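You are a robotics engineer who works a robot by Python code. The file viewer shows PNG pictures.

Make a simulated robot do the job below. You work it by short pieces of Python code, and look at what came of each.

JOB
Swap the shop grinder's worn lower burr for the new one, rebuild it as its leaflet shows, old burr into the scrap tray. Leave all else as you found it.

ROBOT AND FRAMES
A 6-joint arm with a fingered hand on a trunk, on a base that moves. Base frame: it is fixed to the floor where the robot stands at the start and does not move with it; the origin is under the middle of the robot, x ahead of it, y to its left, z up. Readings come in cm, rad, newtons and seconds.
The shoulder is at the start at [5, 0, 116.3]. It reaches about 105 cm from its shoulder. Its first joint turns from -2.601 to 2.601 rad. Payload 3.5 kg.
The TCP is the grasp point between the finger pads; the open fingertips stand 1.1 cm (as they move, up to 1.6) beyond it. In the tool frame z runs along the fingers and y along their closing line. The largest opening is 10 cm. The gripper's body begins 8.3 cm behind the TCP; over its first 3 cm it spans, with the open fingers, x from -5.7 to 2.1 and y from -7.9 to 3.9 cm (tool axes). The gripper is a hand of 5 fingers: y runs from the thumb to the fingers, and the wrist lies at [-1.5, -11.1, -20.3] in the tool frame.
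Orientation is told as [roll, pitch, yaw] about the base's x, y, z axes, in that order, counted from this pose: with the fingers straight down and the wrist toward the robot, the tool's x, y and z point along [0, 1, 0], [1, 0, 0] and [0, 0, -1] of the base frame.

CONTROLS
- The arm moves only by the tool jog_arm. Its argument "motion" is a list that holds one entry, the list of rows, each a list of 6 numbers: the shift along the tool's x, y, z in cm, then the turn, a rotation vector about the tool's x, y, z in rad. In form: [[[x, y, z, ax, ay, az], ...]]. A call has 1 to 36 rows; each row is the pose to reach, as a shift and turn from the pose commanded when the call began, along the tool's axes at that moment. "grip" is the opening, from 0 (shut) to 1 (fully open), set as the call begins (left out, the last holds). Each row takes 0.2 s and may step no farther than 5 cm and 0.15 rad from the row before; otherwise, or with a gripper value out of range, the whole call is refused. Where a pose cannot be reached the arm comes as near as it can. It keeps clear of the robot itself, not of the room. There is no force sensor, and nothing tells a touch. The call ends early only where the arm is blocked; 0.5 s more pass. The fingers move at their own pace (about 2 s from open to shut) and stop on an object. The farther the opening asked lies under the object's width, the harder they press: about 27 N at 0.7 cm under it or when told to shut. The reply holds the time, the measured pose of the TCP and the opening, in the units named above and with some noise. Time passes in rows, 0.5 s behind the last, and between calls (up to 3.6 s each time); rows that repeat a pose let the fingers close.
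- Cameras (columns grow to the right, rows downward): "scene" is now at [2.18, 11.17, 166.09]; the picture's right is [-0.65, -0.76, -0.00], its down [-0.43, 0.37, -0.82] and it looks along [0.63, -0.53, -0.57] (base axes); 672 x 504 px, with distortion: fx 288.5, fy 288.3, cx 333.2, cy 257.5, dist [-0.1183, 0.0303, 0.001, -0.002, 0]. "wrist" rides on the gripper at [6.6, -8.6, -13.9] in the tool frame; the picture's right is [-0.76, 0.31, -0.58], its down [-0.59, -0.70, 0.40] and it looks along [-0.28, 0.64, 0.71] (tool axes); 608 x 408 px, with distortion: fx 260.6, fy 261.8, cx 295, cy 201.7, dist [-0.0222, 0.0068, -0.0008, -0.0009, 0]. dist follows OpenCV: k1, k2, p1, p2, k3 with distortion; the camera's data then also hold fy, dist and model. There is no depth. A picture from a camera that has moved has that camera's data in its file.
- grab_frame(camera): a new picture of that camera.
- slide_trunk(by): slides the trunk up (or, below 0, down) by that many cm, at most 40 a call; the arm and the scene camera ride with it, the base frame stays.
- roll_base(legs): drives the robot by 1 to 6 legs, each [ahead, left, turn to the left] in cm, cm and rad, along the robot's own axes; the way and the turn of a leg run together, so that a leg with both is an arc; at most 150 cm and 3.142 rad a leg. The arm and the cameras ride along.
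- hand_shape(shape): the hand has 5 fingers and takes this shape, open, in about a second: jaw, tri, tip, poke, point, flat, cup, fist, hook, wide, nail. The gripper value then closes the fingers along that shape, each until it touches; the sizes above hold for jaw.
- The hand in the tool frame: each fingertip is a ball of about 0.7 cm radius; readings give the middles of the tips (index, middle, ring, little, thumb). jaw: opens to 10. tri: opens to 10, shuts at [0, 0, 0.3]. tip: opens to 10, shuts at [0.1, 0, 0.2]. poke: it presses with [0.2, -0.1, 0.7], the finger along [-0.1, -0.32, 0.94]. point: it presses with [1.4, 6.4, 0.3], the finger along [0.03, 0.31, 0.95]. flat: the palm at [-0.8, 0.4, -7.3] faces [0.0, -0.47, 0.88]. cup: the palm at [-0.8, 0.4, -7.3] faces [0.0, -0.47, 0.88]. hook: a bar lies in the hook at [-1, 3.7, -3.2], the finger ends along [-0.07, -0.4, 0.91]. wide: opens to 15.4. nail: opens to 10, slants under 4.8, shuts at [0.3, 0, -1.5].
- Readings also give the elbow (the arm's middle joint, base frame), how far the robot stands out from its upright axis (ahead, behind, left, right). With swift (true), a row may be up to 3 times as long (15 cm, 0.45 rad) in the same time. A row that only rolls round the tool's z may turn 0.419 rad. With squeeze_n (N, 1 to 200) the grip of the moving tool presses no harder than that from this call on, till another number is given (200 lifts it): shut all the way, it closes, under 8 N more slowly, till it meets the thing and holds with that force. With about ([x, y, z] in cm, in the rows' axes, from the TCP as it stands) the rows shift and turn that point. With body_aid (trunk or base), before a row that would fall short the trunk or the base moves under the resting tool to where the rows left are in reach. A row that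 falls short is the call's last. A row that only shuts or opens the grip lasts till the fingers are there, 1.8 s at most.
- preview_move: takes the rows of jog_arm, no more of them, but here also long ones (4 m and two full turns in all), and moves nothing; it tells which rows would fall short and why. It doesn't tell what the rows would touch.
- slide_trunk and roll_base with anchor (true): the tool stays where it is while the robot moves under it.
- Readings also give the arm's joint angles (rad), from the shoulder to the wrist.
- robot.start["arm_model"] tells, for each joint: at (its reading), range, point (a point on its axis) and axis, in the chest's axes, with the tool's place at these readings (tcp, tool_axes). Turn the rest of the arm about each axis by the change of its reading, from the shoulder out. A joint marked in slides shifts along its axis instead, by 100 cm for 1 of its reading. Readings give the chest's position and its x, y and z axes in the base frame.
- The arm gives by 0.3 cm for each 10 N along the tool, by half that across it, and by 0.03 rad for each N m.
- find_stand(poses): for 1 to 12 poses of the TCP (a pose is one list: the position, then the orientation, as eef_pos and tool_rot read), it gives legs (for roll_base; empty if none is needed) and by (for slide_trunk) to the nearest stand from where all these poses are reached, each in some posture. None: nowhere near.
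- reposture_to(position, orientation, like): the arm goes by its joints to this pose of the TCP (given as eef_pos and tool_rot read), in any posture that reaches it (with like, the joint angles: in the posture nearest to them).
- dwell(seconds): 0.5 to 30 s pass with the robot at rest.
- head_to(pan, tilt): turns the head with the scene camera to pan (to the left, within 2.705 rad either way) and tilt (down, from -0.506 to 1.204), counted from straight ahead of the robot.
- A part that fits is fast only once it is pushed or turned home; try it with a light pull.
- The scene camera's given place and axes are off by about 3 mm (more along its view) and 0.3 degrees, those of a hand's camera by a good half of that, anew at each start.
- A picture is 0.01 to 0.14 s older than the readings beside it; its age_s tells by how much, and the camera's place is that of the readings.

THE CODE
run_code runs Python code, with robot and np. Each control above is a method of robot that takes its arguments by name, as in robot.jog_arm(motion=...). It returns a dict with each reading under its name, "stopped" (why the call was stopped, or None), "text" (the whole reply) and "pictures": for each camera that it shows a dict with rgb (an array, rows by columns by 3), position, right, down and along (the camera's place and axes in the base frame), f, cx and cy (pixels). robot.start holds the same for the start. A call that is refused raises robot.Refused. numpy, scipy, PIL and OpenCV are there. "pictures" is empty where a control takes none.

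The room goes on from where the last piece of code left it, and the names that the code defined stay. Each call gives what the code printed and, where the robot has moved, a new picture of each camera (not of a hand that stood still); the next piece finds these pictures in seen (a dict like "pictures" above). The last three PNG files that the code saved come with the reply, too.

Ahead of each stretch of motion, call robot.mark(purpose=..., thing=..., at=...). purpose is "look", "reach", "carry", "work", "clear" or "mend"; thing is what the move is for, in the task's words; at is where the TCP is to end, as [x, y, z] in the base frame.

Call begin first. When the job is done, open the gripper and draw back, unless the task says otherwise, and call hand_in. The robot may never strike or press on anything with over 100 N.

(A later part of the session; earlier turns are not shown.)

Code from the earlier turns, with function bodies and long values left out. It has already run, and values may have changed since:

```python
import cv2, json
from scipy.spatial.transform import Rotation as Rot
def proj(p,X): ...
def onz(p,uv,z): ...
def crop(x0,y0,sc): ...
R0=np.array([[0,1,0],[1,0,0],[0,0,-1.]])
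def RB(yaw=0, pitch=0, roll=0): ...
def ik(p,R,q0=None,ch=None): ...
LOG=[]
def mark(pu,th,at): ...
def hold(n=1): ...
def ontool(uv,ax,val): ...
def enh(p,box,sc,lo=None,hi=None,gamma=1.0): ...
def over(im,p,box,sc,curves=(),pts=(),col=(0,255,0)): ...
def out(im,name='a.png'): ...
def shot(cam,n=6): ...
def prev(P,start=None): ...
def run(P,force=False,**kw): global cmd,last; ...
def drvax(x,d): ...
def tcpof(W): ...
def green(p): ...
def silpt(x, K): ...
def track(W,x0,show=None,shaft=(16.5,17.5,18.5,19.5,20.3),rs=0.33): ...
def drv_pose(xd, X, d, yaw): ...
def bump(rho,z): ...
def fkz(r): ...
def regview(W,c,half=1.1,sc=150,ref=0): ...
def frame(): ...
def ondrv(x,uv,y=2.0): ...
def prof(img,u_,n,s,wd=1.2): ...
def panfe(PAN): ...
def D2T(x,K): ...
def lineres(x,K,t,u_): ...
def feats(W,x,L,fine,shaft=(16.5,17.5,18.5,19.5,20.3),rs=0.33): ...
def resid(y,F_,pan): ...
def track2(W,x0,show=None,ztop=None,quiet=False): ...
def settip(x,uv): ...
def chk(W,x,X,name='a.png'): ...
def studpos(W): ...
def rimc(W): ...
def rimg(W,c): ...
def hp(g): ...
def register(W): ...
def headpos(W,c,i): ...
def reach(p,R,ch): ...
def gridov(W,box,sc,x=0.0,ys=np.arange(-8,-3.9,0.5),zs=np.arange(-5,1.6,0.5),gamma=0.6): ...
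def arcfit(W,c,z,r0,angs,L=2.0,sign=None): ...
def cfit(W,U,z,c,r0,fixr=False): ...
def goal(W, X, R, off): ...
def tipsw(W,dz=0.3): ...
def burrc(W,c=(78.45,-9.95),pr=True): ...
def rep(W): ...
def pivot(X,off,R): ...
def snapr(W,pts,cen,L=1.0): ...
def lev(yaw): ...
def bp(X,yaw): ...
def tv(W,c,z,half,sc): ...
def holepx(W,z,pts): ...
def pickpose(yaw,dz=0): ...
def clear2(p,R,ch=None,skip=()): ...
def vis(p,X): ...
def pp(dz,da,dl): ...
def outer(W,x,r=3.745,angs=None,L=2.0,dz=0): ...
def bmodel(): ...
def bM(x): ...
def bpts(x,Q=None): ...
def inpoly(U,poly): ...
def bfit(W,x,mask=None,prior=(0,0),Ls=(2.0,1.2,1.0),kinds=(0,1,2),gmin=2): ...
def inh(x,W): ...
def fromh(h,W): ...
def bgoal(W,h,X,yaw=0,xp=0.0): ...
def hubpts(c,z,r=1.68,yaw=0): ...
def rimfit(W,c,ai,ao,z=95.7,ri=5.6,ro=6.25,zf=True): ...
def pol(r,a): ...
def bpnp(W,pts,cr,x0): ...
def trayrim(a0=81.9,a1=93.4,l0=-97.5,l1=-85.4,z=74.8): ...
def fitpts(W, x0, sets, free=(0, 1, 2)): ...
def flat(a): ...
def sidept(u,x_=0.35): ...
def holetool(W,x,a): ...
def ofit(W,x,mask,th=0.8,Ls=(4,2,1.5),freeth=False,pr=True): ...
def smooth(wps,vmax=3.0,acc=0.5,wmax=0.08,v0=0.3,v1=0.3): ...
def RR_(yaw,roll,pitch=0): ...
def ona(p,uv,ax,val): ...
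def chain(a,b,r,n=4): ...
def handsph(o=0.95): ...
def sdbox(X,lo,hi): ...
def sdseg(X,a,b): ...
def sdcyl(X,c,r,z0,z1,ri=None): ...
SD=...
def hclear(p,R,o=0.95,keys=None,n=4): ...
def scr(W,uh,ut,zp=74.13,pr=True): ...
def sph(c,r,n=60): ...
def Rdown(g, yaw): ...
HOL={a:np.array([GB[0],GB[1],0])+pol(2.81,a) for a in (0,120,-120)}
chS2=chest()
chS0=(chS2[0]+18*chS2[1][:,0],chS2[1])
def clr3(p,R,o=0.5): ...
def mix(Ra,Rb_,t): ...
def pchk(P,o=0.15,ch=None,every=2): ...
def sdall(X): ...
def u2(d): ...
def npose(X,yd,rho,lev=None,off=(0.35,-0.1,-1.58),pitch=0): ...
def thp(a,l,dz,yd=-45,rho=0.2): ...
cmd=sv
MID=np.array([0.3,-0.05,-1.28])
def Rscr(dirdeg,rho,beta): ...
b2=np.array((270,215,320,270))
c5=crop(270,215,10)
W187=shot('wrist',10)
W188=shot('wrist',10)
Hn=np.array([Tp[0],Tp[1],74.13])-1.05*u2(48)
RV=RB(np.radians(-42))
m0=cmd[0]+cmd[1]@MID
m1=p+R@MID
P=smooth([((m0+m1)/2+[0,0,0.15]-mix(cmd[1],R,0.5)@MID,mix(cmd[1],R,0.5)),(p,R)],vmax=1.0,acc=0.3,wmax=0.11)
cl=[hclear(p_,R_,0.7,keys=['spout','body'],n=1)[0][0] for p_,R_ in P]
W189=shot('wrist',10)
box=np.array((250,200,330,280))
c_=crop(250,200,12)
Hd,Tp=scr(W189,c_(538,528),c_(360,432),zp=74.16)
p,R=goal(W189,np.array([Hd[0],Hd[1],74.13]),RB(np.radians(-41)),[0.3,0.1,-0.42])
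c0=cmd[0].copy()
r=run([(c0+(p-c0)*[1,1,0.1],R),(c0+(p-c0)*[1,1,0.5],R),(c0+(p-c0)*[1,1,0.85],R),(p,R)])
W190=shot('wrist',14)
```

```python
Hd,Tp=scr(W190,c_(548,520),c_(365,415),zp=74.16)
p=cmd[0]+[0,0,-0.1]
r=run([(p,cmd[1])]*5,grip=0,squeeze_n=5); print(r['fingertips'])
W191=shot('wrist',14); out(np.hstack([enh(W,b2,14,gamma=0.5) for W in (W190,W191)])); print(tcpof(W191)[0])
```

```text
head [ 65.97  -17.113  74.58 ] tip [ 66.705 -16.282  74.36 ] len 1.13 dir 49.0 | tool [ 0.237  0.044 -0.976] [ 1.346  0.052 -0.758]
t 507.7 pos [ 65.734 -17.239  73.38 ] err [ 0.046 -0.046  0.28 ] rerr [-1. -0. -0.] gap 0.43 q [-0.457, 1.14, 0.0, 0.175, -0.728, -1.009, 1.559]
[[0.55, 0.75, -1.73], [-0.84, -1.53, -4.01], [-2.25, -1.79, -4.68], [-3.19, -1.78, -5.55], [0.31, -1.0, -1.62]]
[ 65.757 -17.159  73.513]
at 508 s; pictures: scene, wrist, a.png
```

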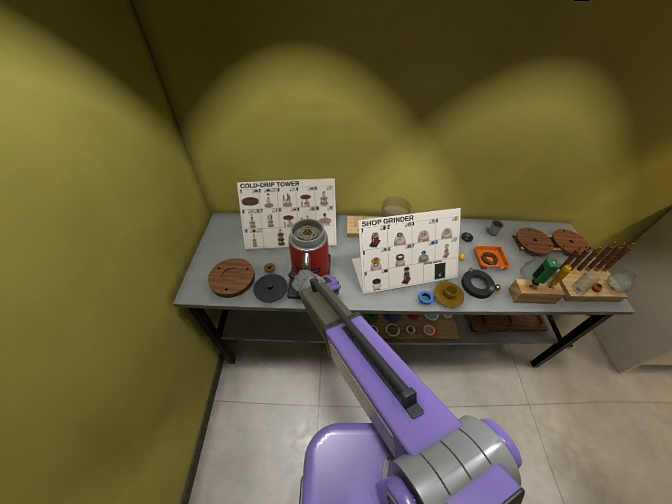

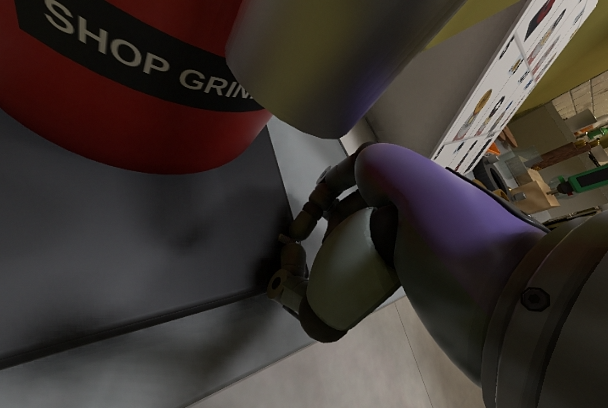

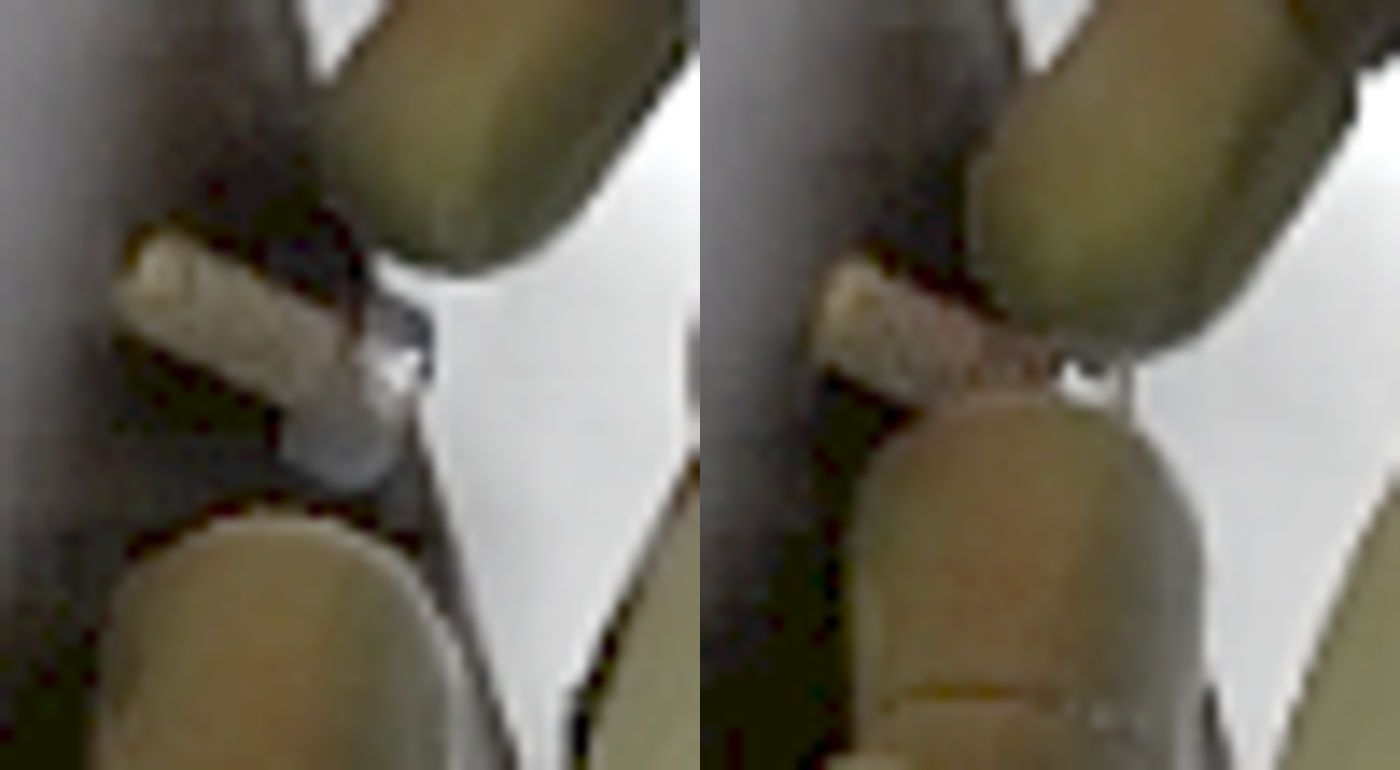

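```python
c0=cmd[0].copy(); R=cmd[1]
mark('carry','screw',c0+[-0.3,0.5,1.2])
r=run([(c0+[0,0,0.8],R),(c0+[-0.3,0.5,1.2],R)]); print(r['fingertips'])
Ws=[shot('wrist',10)]
out(np.hstack([enh(W,b2,14,gamma=0.5) for W in [W191]+Ws]))
```

```text
t 508.6 pos [ 65.512 -16.7    74.29 ] err [ 0.123 -0.007 -0.01 ] rerr [-1.  3. -0.] gap 0.04 q [-0.466, 1.154, 0.0, 0.169, -0.721, -1.025, 1.555]
[[0.45, 0.79, -1.68], [-0.74, -1.64, -4.65], [-2.31, -1.89, -5.33], [-3.23, -1.67, -6.15], [0.33, -1.1, -1.56]]
at 509 s; pictures: scene, wrist, a.png
```

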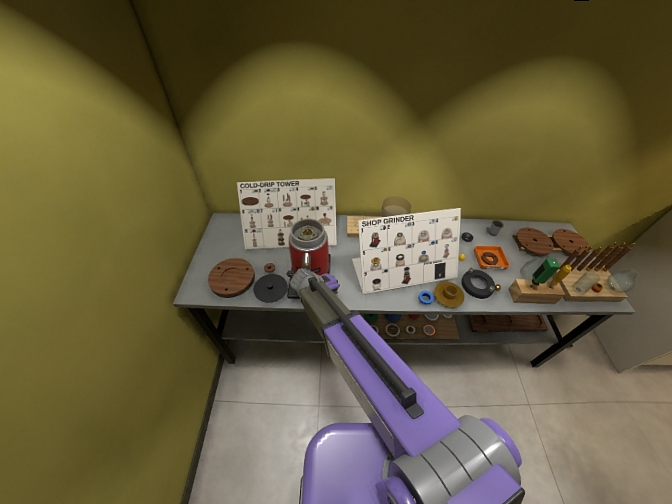

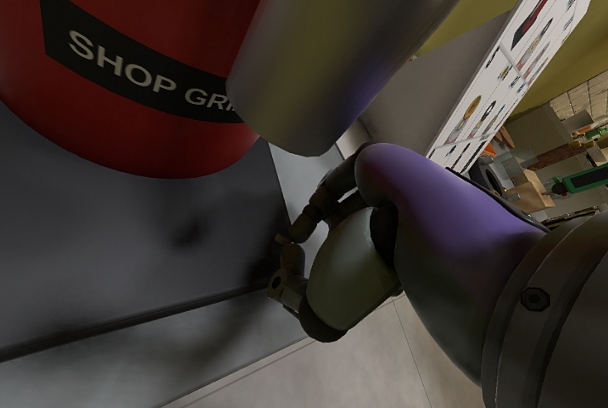

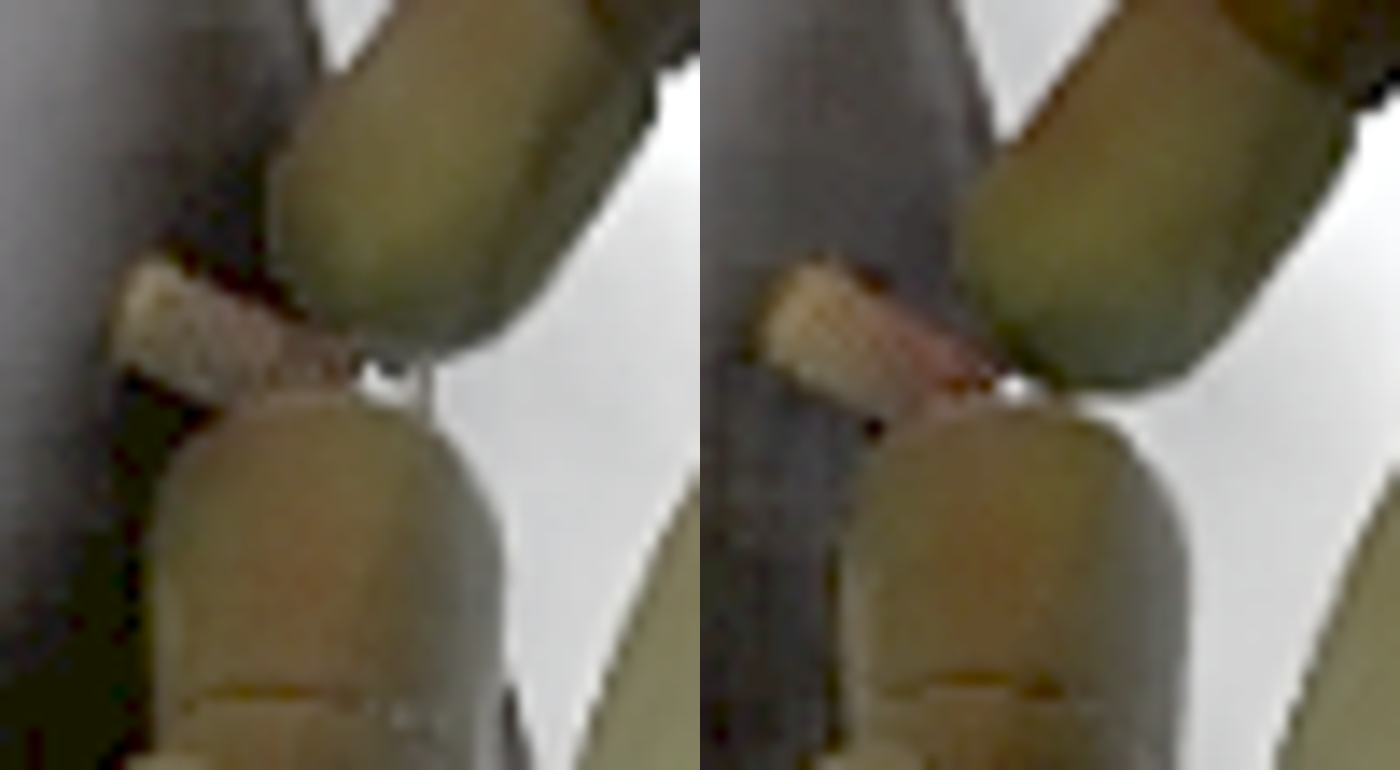

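```python
W192=Ws[0]
for i in range(2):
    r=robot.dwell(seconds=2); last=r; print(r['t'],r['finger_gap'],r['fingertips']); Ws.append(shot('wrist',10))
out(np.hstack([enh(W,b2,10,gamma=0.5) for W in Ws]))
```

```text
510.6 0.04 [[0.45, 0.79, -1.68], [-0.74, -1.64, -4.65], [-2.31, -1.89, -5.33], [-3.23, -1.67, -6.15], [0.19, -0.81, -1.59]]
512.6 0.04 [[0.45, 0.79, -1.68], [-0.74, -1.64, -4.65], [-2.31, -1.89, -5.33], [-3.23, -1.67, -6.15], [0.19, -0.81, -1.59]]
at 513 s; pictures: scene, wrist, a.png
```

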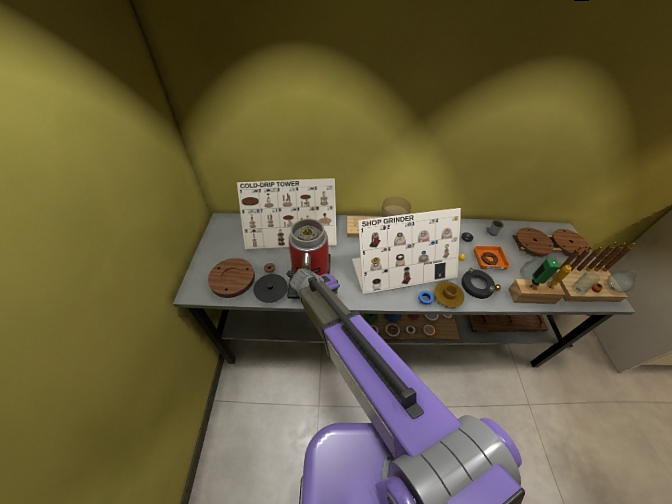

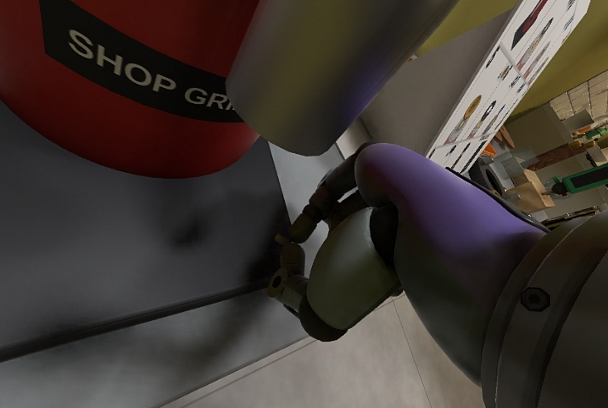

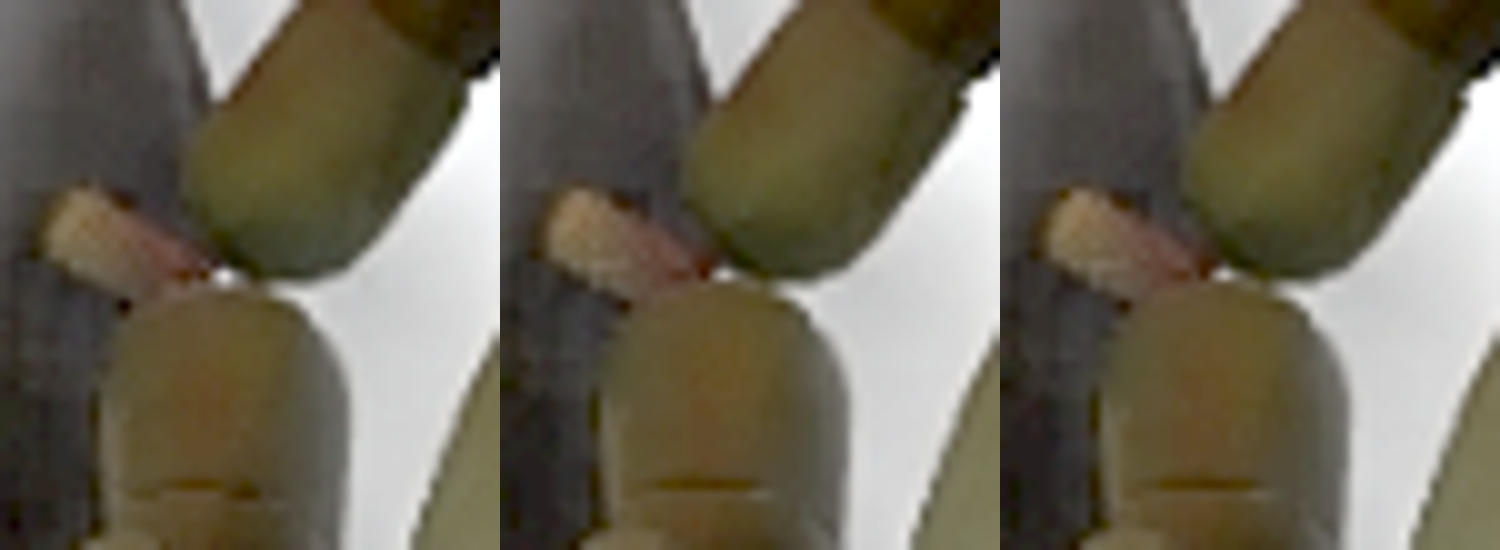

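```python
W193=shot('wrist',16)
b7=np.array((270,228,304,254)); out(enh(W193,b7,30,gamma=0.5,lo=5,hi=80))
for y in (-0.1,0.05,0.2):
    print(y,'tip',ontool(c5(72,222),1,y),'neck',ontool(c5(172,283),1,y),'head',ontool(c5(200,298),1,y))
```

```text
-0.1 tip [ 1.387 -0.1   -0.535] neck [ 0.631 -0.1   -0.635] head [ 0.432 -0.1   -0.682]
0.05 tip [ 1.298  0.05  -0.307] neck [ 0.53   0.05  -0.408] head [ 0.327  0.05  -0.456]
0.2 tip [ 1.21   0.2   -0.078] neck [ 0.429  0.2   -0.181] head [ 0.222  0.2   -0.231]
at 513 s; pictures: a.png
```

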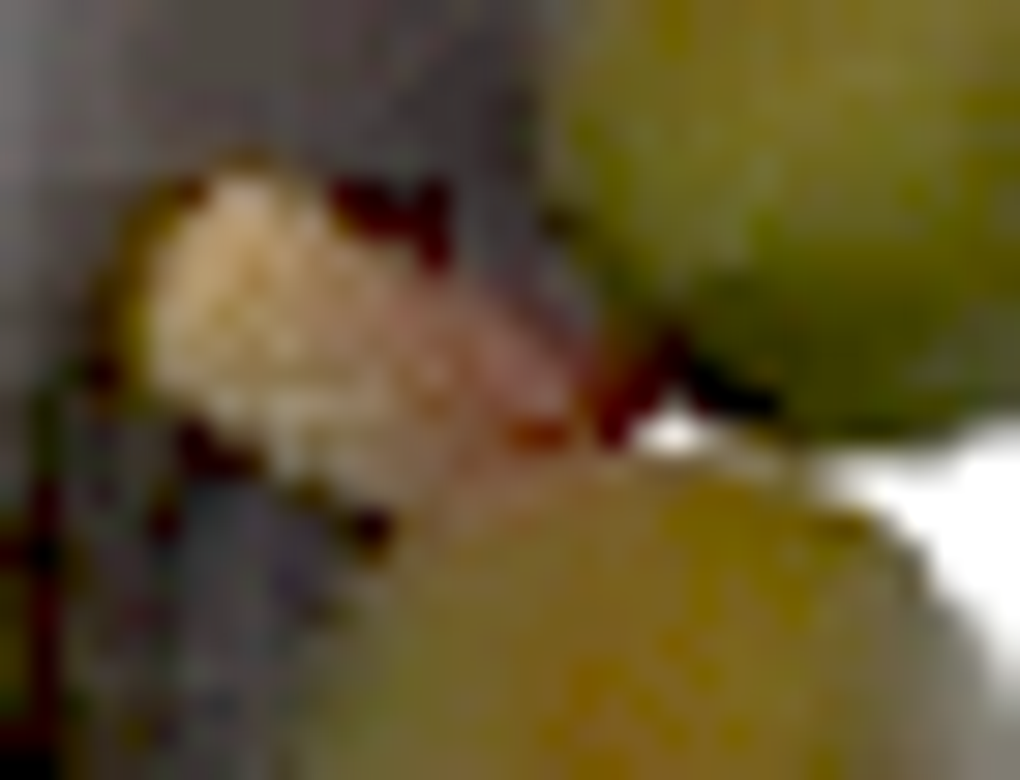

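```python
dS=np.array([0.99,0,0.14]); tS=np.array([1.32,0.05,-0.33])
def hs2(o=0.3):
    H=handsph(o); H[8:10,3]=0.95; H[:28,2]+=0.15; return H
def clr4(p,R,o=0.3):
    H=hs2(o); Xs=p+H[:,:3]@R.T; far=np.abs(H[:,1])>1.6
    a=(SD['rim'](Xs)-H[:,3]); b=(SD['stud'](Xs)-H[:,3]); c=(SD['burr'](Xs)-H[:,3])
    return [round(float(v),2) for v in (a.min(),b.min(),c[far].min())],H[a.argmin(),:3].round(1).tolist(),H[b.argmin(),:3].round(1).tolist()
for a in (0,120,-120):
  for yawd in range(-90,111,10):
    best=None
    for rho in np.radians(np.arange(40,76,2.5)):
      for gy in (-0.1,-0.05,0,0.05,0.1,0.15,0.2):
        g=np.array([np.sin(rho),gy,np.cos(rho)]); g/=np.linalg.norm(g); tilt=np.degrees(np.arccos(g@dS))
        R=Rdown(g,np.radians(yawd)); p=HOL[a]+[0,0,94.38-0.45]-R@tS
        c=clr4(p,R)
        if min(c[0])>0.12 and (best is None or tilt<best[0]): best=(tilt,c,np.degrees(rho),gy,p,R)
    if best and best[0]<38:
        t,c,rho,gy,p,R=best; o=[]
        for ch in (chS2,chS0):
            q,bad=ik(p,R,[-0.5,1.5,0,0.2,-0.7,-1.2,0.3-np.radians(yawd)*1.3],ch); o.append((round(reach(p,R,ch)),q[[4,5,6]].round(2).tolist(),bad))
        print(a,yawd,'tilt',round(t),'rho',round(rho),gy,c[0],c[1],o)
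```

```text
0 60 tilt 32 rho 50 -0.05 [0.15, 0.95, 0.13] [0.6, 4.0, -3.1] [(66, [-0.32, -0.33, -0.7], []), (50, [-0.71, -0.34, -0.26], [])]
0 70 tilt 32 rho 50 -0.05 [0.21, 1.26, 0.13] [0.6, 4.8, -3.6] [(66, [0.29, -0.32, -1.39], []), (50, [-0.04, -0.24, -1.01], [])]
0 80 tilt 32 rho 50 -0.05 [0.31, 1.5, 0.13] [0.6, 4.8, -3.6] [(66, [0.73, -0.44, -1.91], []), (50, [0.67, -0.32, -1.82], [])]
0 90 tilt 24 rho 58 0 [0.14, 1.39, 0.18] [0.2, -4.6, -5.4] [(66, [1.02, -0.49, -2.37], []), (49, [1.09, -0.38, -2.42], [])]
0 100 tilt 23 rho 60 0.1 [0.14, 1.11, 0.17] [0.7, 4.7, -5.1] [(67, [1.04, -0.63, -2.57], []), (50, [1.1, -0.53, -2.62], [])]
0 110 tilt 28 rho 55 0.15 [0.27, 0.93, 0.14] [0.2, -3.8, -2.6] [(69, [0.95, -0.84, -2.57], []), (52, [0.97, -0.76, -2.58], [])]
-120 -60 tilt 32 rho 50 -0.05 [0.15, 0.97, 0.13] [0.6, 4.0, -3.1] [(91, [-0.85, -2.12, 1.06], [3, 5]), (76, [-0.77, -2.18, 1.17], [5])]
-120 -50 tilt 32 rho 50 -0.05 [0.21, 1.28, 0.13] [0.6, 4.8, -3.6] [(89, [-0.92, -2.0, 0.96], [3]), (74, [-0.85, -2.07, 1.07], [5])]
-120 -40 tilt 32 rho 50 -0.05 [0.31, 1.51, 0.13] [0.6, 4.8, -3.6] [(86, [-0.98, -1.88, 0.87], [3]), (71, [-0.92, -1.96, 0.97], [])]
-120 -30 tilt 24 rho 58 0 [0.14, 1.4, 0.19] [0.2, -4.6, -5.4] [(85, [-1.06, -1.81, 0.67], [3]), (71, [-1.01, -1.91, 0.78], [])]
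-120 -20 tilt 23 rho 60 0.1 [0.15, 1.11, 0.17] [0.7, 4.7, -5.1] [(84, [-1.06, -1.7, 0.51], [3]), (69, [-1.02, -1.8, 0.61], [])]
-120 -10 tilt 28 rho 55 0.15 [0.26, 0.94, 0.14] [0.2, -3.8, -2.6] [(80, [-0.99, -1.54, 0.42], []), (65, [-0.97, -1.64, 0.53], [])]
at 513 s; pictures: none, as the robot has not moved
```

```python
c0=cmd[0].copy(); R=cmd[1]
p=np.array([c0[0]-0.05,c0[1]+0.45,73.72])
mark('mend','screw',p)
r=run([((c0+p)/2+[0,0.1,0.1],R),(p,R)])
r=run(hold(2)+[(p+[0,0,0.8],R),(p+[-0.4,-1.2,2.5],R)],grip=0.16); print(r['fingertips'])
W194=shot('wrist',10); out(enh(W194,(235,215,315,295),10,gamma=0.5))
for i,(c,Rc_,m,Rm) in enumerate(LOG):
    if abs(c[0]-78.4)<2.5 and abs(c[1]+9.9)<2.5 and c[2]<100 and i>len(LOG)-150:
        print(i,c.round(2),(m-c).round(2),Rot.from_matrix(Rc_@R0.T).as_euler('xyz').round(2))
```

```text
t 513.4 pos [ 65.43  -16.318  73.76 ] err [ 0.091 -0.075  0.04 ] rerr [-1.  3. -0.] gap 0.05 q [-0.473, 1.147, 0.0, 0.173, -0.724, -1.025, 1.566]
t 515.5 pos [ 64.825 -17.55   76.45 ] err [-0.114 -0.107  0.23 ] rerr [-1.  3. -0.] gap 1.66 q [-0.459, 1.178, 0.0, 0.152, -0.71, -1.038, 1.529]
[[0.33, 1.57, -1.44], [-0.9, -1.2, -3.21], [-2.28, -1.66, -4.23], [-3.45, -1.48, -4.93], [0.21, -1.56, -1.44]]
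72 [78.7  -9.84 95.1 ] [0.05 0.11 0.64] [0.   0.   0.45]
73 [78.7  -9.84 96.  ] [-0.14  0.14 -0.17] [0.   0.   0.45]
74 [78.7  -9.84 96.7 ] [ 0.02 -0.03  0.14] [0.   0.   0.45]
75 [78.7  -9.84 98.3 ] [ 0.13 -0.04  0.13] [0.   0.   0.45]
117 [78.45 -9.95 98.3 ] [ 0.1  -0.28  0.19] [0.   0.   0.45]
118 [78.55 -9.77 95.74] [ 0.12 -0.12  0.1 ] [-0.    0.05  0.45]
119 [78.53 -9.87 94.44] [-0.07  0.01  0.58] [-0.    0.05  0.45]
120 [78.8  -9.84 94.44] [-0.25 -0.11  0.93] [-0.    0.05  0.45]
121 [78.8  -9.84 97.74] [0.13 0.03 0.25] [0.   0.09 0.45]
122 [78.8  -9.84 96.94] [ 0.01 -0.09  0.05] [0.   0.09 0.45]
123 [78.65 -9.71 95.09] [ 0.11  0.   -0.07] [0.   0.09 0.45]
124 [78.68 -9.83 94.44] [0.03 0.09 0.02] [0.   0.09 0.45]
125 [78.68 -9.83 94.44] [0.03 0.16 0.05] [0.   0.09 0.45]
126 [78.68 -9.83 95.74] [ 0.34  0.07 -0.04] [0.   0.09 0.45]
127 [78.68 -9.83 95.04] [0.12 0.09 0.26] [0.   0.09 0.45]
128 [78.68 -9.83 97.94] [0.13 0.07 0.14] [0.   0.09 0.45]
129 [79.4  -9.54 96.7 ] [ 0.06 -0.15 -0.05] [-0.   -0.2   0.45]
130 [79.45 -9.33 96.05] [-0.01 -0.14 -0.04] [-0.   -0.2   0.45]
131 [79.5  -9.3  95.78] [ 0.01 -0.01  0.1 ] [-0.   -0.2   0.45]
132 [79.5  -9.3  95.78] [-0.09 -0.07  0.05] [-0.   -0.2   0.45]
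133 [79.5  -9.3  95.78] [-0.23 -0.12 -0.02] [-0.   -0.2   0.45]
134 [79.65 -9.23 95.31] [-0.16 -0.16  0.12] [-0.   -0.13  0.45]
135 [79.83 -9.15 94.15] [-0.21 -0.1   0.11] [-0.   -0.02  0.45]
136 [79.89 -9.25 94.01] [-0.27  0.02  0.19] [-0.   -0.02  0.45]
137 [79.57 -9.41 94.01] [-0.1  -0.04  0.21] [-0.   -0.02  0.45]
138 [79.08 -9.65 96.41] [0.05 0.03 0.07] [-0.   -0.02  0.45]
150 [78.23 -9.72 97.19] [0.14 0.03 0.03] [-0.    0.08 -1.09]
151 [78.22 -9.76 94.99] [ 0.02 -0.05 -0.07] [-0.    0.08 -1.09]
152 [78.3  -9.79 94.49] [ 0.15 -0.02 -0.07] [-0.    0.08 -1.09]
153 [78.3  -9.75 94.19] [ 0.14 -0.03  0.2 ] [-0.    0.08 -1.09]
154 [78.3  -9.75 94.39] [ 0.   -0.    0.04] [-0.    0.08 -1.09]
155 [ 78.51 -10.15  94.51] [-0.12  0.16  0.08] [-0.    0.08 -1.09]
156 [78.32 -9.78 94.86] [-0.07 -0.11  0.03] [ 0.    0.16 -1.09]
157 [78.32 -9.78 94.86] [ 0.01 -0.1  -0.01] [ 0.    0.16 -1.09]
at 516 s; pictures: scene, wrist, a.png
```

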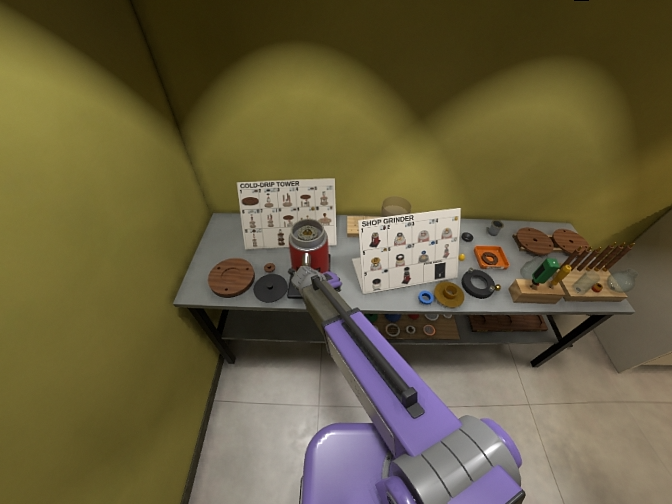

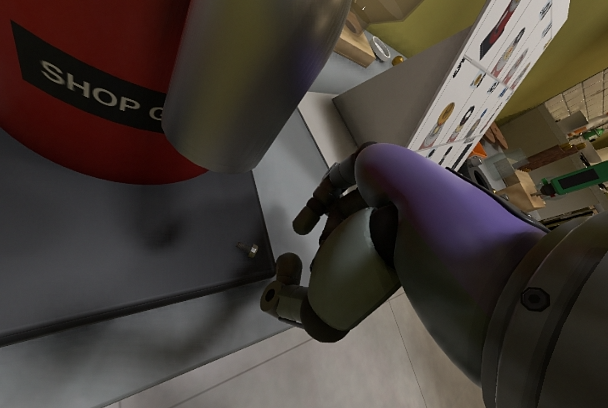

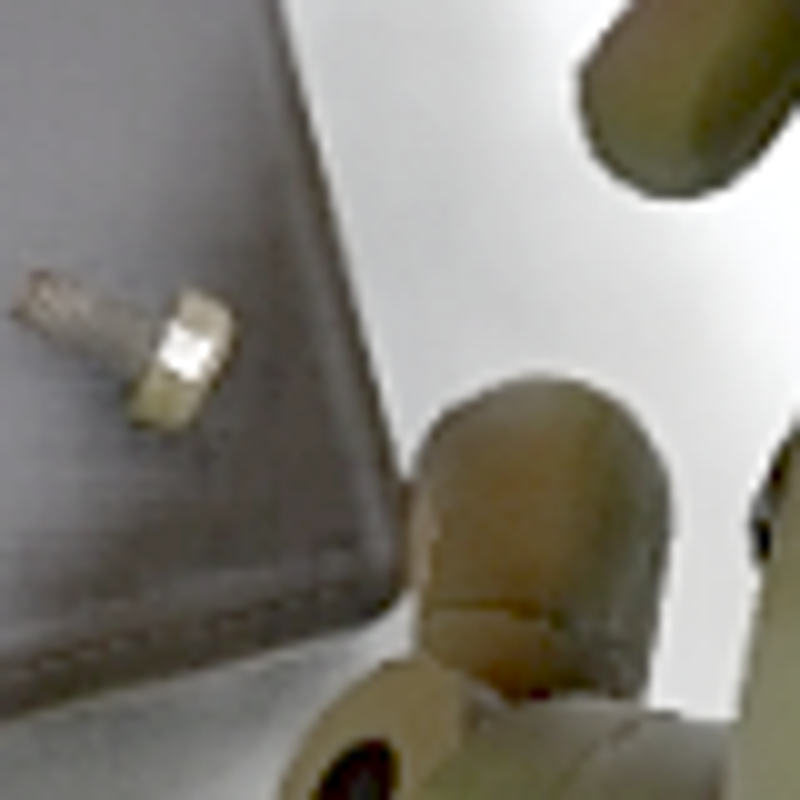

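```python
HA,TA=scr(W194,crop(235,215,10)(180,360),crop(235,215,10)(28,292),zp=74.16)
names=sorted([k for k in globals() if k[0]=='W' and k[1:].isdigit() and 95<=int(k[1:])<=131],key=lambda s:int(s[1:]))
ims=[]
for k in names:
    W=globals()[k]
    if not isinstance(W,dict): continue
    pt,Rt=tcpof(W)
    im=np.ascontiguousarray(enh(W,(190,140,400,370),1.15,gamma=0.7)); e=Rot.from_matrix(Rt@R0.T).as_euler('xyz')
    cv2.putText(im,k+' p%.2f y%.2f'%(e[1],e[2]),(3,14),0,0.5,(255,255,0),1); cv2.putText(im,'%.1f %.1f %.2f'%tuple(pt),(3,258),0,0.5,(255,255,0),1); ims.append(im)
print(len(ims))
ims=ims[-30:]
while len(ims)%6: ims.append(np.zeros_like(ims[0]))
out(np.vstack([np.hstack(ims[i:i+6]) for i in range(0,len(ims),6)]))
for i in range(138,150): c,Rc_,m,Rm=LOG[i]; print(i,c.round(2),(m-c).round(2),Rot.from_matrix(Rc_@R0.T).as_euler('xyz').round(2))
```

```text
head [ 65.562 -15.995  74.58 ] tip [ 66.217 -15.094  74.36 ] len 1.14 dir 54.0 | tool [ 1.646 -0.534  1.931] [ 2.756 -0.632  2.151]
37
138 [79.08 -9.65 96.41] [0.05 0.03 0.07] [-0.   -0.02  0.45]
139 [ 79.68 -12.33 102.11] [0.07 0.12 0.09] [-0.07 -0.03  0.39]
140 [ 88.22 -92.16  77.18] [ 0.26 -0.34 -0.04] [-0.13 -0.04 -0.78]
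141 [ 88.17 -91.56  73.38] [ 0.15 -0.    0.44] [-0.13 -0.04 -0.78]
142 [ 88.17 -91.56  79.23] [ 0.32 -0.09  0.16] [ 0.    0.   -0.78]
143 [ 86. -50. 106.] [ 0.09 -0.13  0.1 ] [ 0.    0.06 -1.1 ]
144 [106.66 -33.01  85.23] [ 0.19 -0.08 -0.18] [ 0.    0.06 -1.1 ]
145 [107.9  -31.92  77.93] [ 0.05  0.04 -0.08] [ 0.    0.06 -1.1 ]
146 [107.99 -32.16  75.86] [ 0.1   0.32 -0.12] [ 0.    0.06 -1.1 ]
147 [107.92 -32.19  75.86] [0.04 0.2  0.07] [ 0.    0.06 -1.1 ]
148 [107.87 -32.19  78.86] [ 0.13 -0.03  0.07] [ 0.    0.06 -1.1 ]
149 [ 78.5 -10.  100. ] [ 0.12 -0.    0.18] [ 0.    0.06 -1.1 ]
at 516 s; pictures: a.png
```

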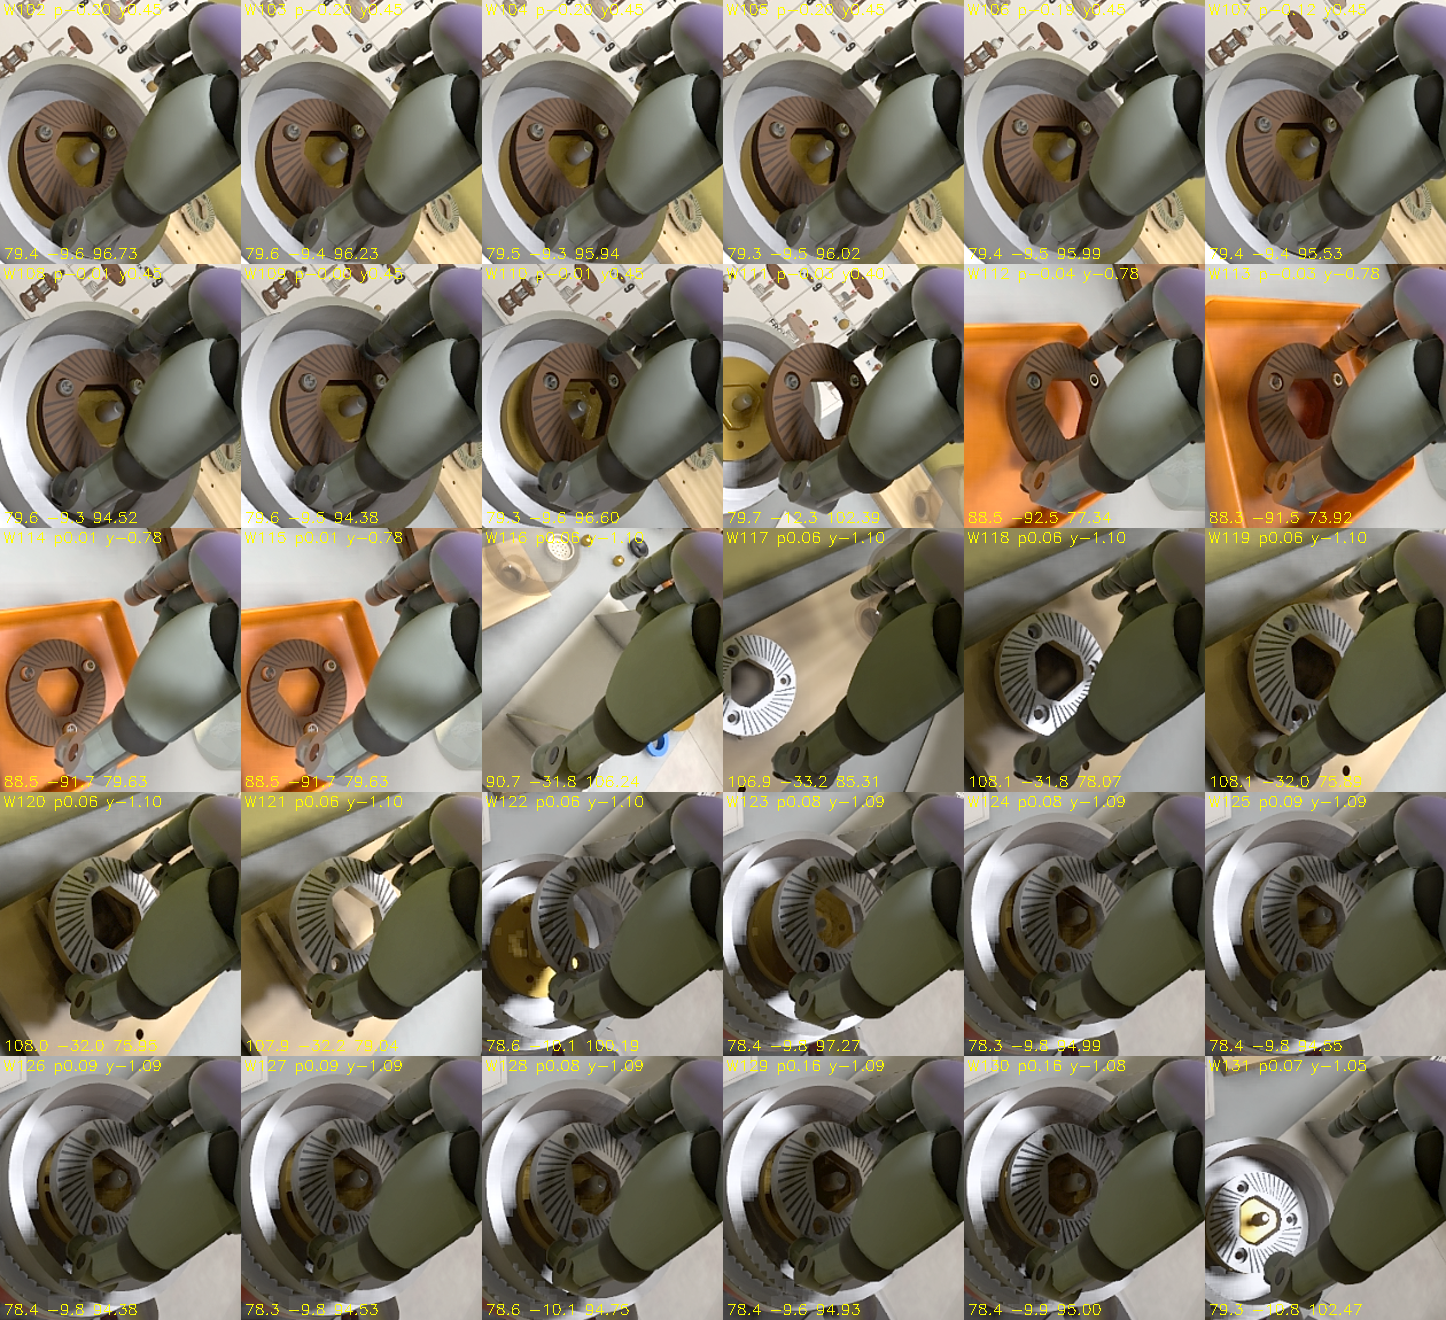

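```python
ims=[]
for k in ('W103','W105','W106','W107','W108','W109','W120','W129'):
    W=globals()[k]; bx=np.array((220,165,340,355)); im=enh(W,bx,3.2,gamma=0.7); pt,Rt=tcpof(W)
    pts=[pt+Rt@[0,0.73+4.42*g,0.5] for g in (0.6,0.7,0.8,0.9,1.0)]+[pt+Rt@[0,-0.88-4.74*g,0.6] for g in (0.6,0.7,0.8,0.9,1.0)]
    im=over(im,W,bx,3.2,[np.array(pts)],[]); 
    for q in (proj(W,np.array(pts))+.5-bx[:2])*3.2: cv2.circle(im,(int(q[0]),int(q[1])),3,(255,0,255),-1)
    cv2.putText(im,k,(3,14),0,0.5,(255,255,0),1); ims.append(im)
out(np.vstack([np.hstack(ims[:4]),np.hstack(ims[4:])]))
```

```text
at 516 s; pictures: a.png
```

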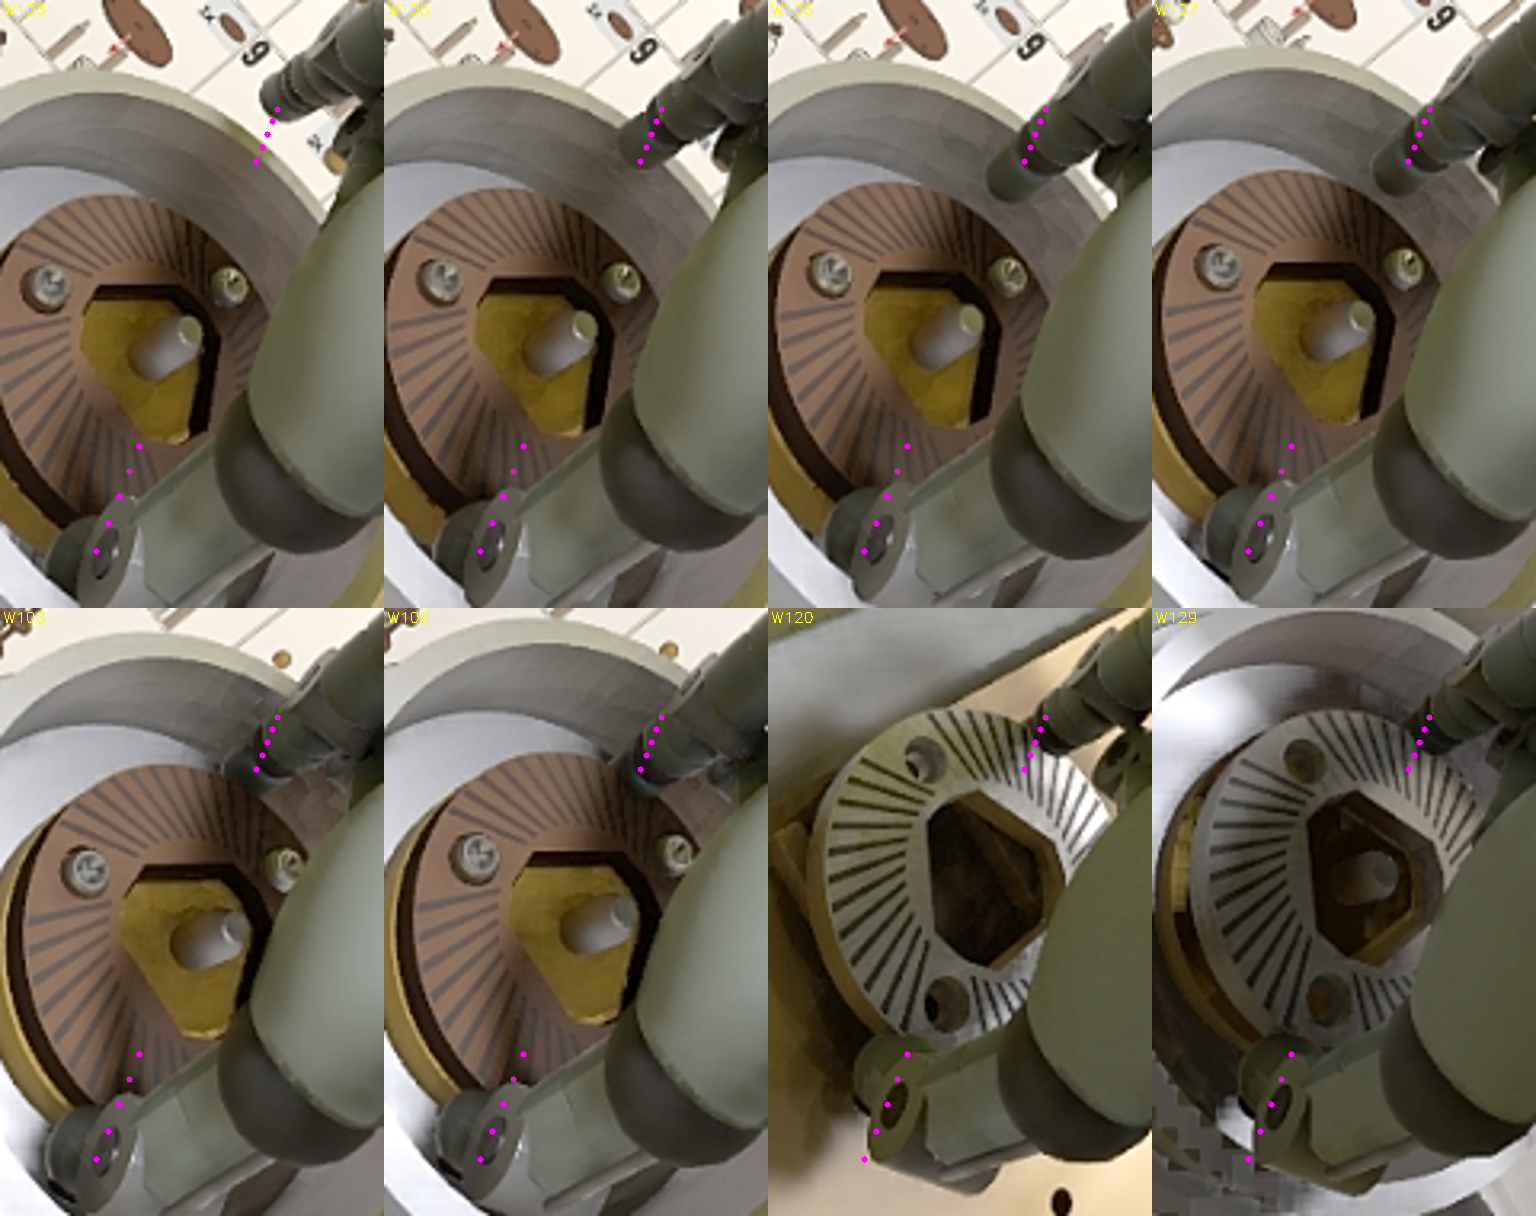

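```python
RB1=RB(0.45,-0.2); Rn=cmd[1].copy()
hov=np.array([79.35,-9.4,98.3])
P=smooth([((64.0,-21,81),mix(Rn,RB1,0.15)),((64,-22,90),mix(Rn,RB1,0.45)),((68,-19,99),mix(Rn,RB1,0.8)),((75,-12.5,100.5),RB1),(hov,RB1)],vmax=4,acc=0.6,wmax=0.13)
pchk(P,o=0.8)
print(prev(P)[0])
```

```text
0 [ 64.8 -17.8  76.6] [-0.45  1.18  0.15 -0.71 -1.02  1.52] [] [(3.18, 'plate'), (3.33, 'spout'), (5.15, 'body')]
2 [ 64.3 -19.7  78.5] [-0.42  1.19  0.12 -0.71 -0.96  1.43] [] [(5.07, 'spout'), (5.17, 'plate'), (6.72, 'body')]
4 [ 64.  -21.3  82.5] [-0.38  1.24  0.08 -0.68 -0.87  1.24] [] [(7.76, 'shop'), (7.85, 'body'), (8.12, 'spout')]
6 [ 64.  -22.   88.4] [-0.33  1.32  0.04 -0.55 -0.76  0.92] [] [(7.62, 'body'), (8.67, 'rim'), (9.62, 'shop')]
8 [ 65.1 -21.2  94.8] [-0.28  1.42  0.03 -0.31 -0.7   0.5 ] [] [(5.57, 'body'), (7.38, 'rim'), (10.17, 'burr')]
10 [ 68.3 -18.7  99.2] [-0.25  1.5   0.05 -0.03 -0.69  0.07] [] [(7.03, 'body'), (7.17, 'rim'), (9.78, 'burr')]
12 [ 73.3 -14.  100.4] [-0.27  1.53  0.11  0.12 -0.69 -0.16] [] [(5.56, 'rim'), (7.22, 'burr'), (7.59, 'stud')]
14 [ 77.  -11.   99.9] [-0.29  1.52  0.16  0.16 -0.68 -0.22] [] [(4.89, 'rim'), (5.62, 'stud'), (5.93, 'burr')]
16 [79.  -9.7 98.6] [-0.3   1.5   0.18  0.16 -0.66 -0.21] [] [(3.71, 'stud'), (3.97, 'rim'), (4.63, 'burr')]
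17 [79.4 -9.4 98.3] [-0.3   1.5   0.18  0.15 -0.66 -0.2 ] [] [(3.36, 'stud'), (3.86, 'rim'), (4.37, 'burr')]
True
at 516 s; pictures: scene, wrist
```

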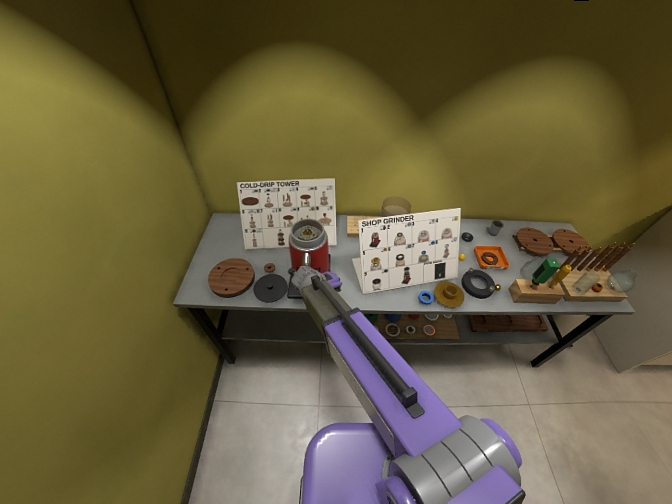

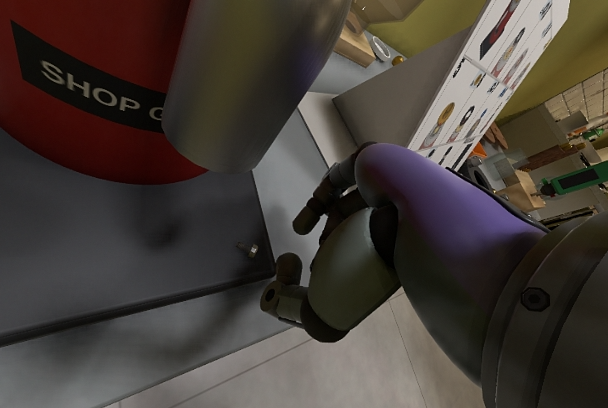

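```python
hov=np.array([79.35,-9.4,98.8])
P=smooth([((64.0,-21,81),mix(Rn,RB1,0.15)),((64,-22,90),mix(Rn,RB1,0.45)),((68,-19,99),mix(Rn,RB1,0.8)),((75,-12.5,100.8),RB1),(hov,RB1)],vmax=4,acc=0.6,wmax=0.13)
mark('reach','new burr',hov)
r=run(P,grip=1,squeeze_n=8)
r=robot.hand_shape(shape='tip'); last=r; print(r['fingertips'])
W195=shot('wrist',8); W=W195
THUMBM=[np.array([[225,300],[300,275],[310,240],[365,200],[420,200],[420,408],[225,408]])]
xb=bfit(W,[78.44,-9.94,94.4,0,0,0],THUMBM,prior=(1000,0),Ls=(4,2,1.2,1.0))
bx=np.array((150,170,340,380)); out(over(enh(W,bx,4.5,gamma=0.7),W,bx,4.5,[bpts(xb)]))
pt,Rt=tcpof(W); print(pt, pt+np.array(last['fingertips'])[[0,4]]@Rt.T)
```

```text
t 519.6 pos [79.273 -9.359 98.89 ] err [-0.077  0.041  0.09 ] rerr [ 1.  4. -4.] gap 9.94 q [-0.302, 1.504, 0.0, 0.183, 0.143, -0.67, -0.19]
[[-0.01, 5.47, 0.01], [-0.9, -1.2, -3.21], [-2.26, -1.73, -4.11], [-3.35, -1.57, -4.76], [-0.01, -5.81, 0.32]]
bfit [78.387 -9.846 94.402] tilt [ 0. -0.] yaw -0.6 n 80 rms 0.36
[79.164 -9.323 98.967] [[ 84.018  -7.029 100.012]
 [ 74.074 -11.751  97.531]]
at 520 s; pictures: scene, wrist, a.png
```

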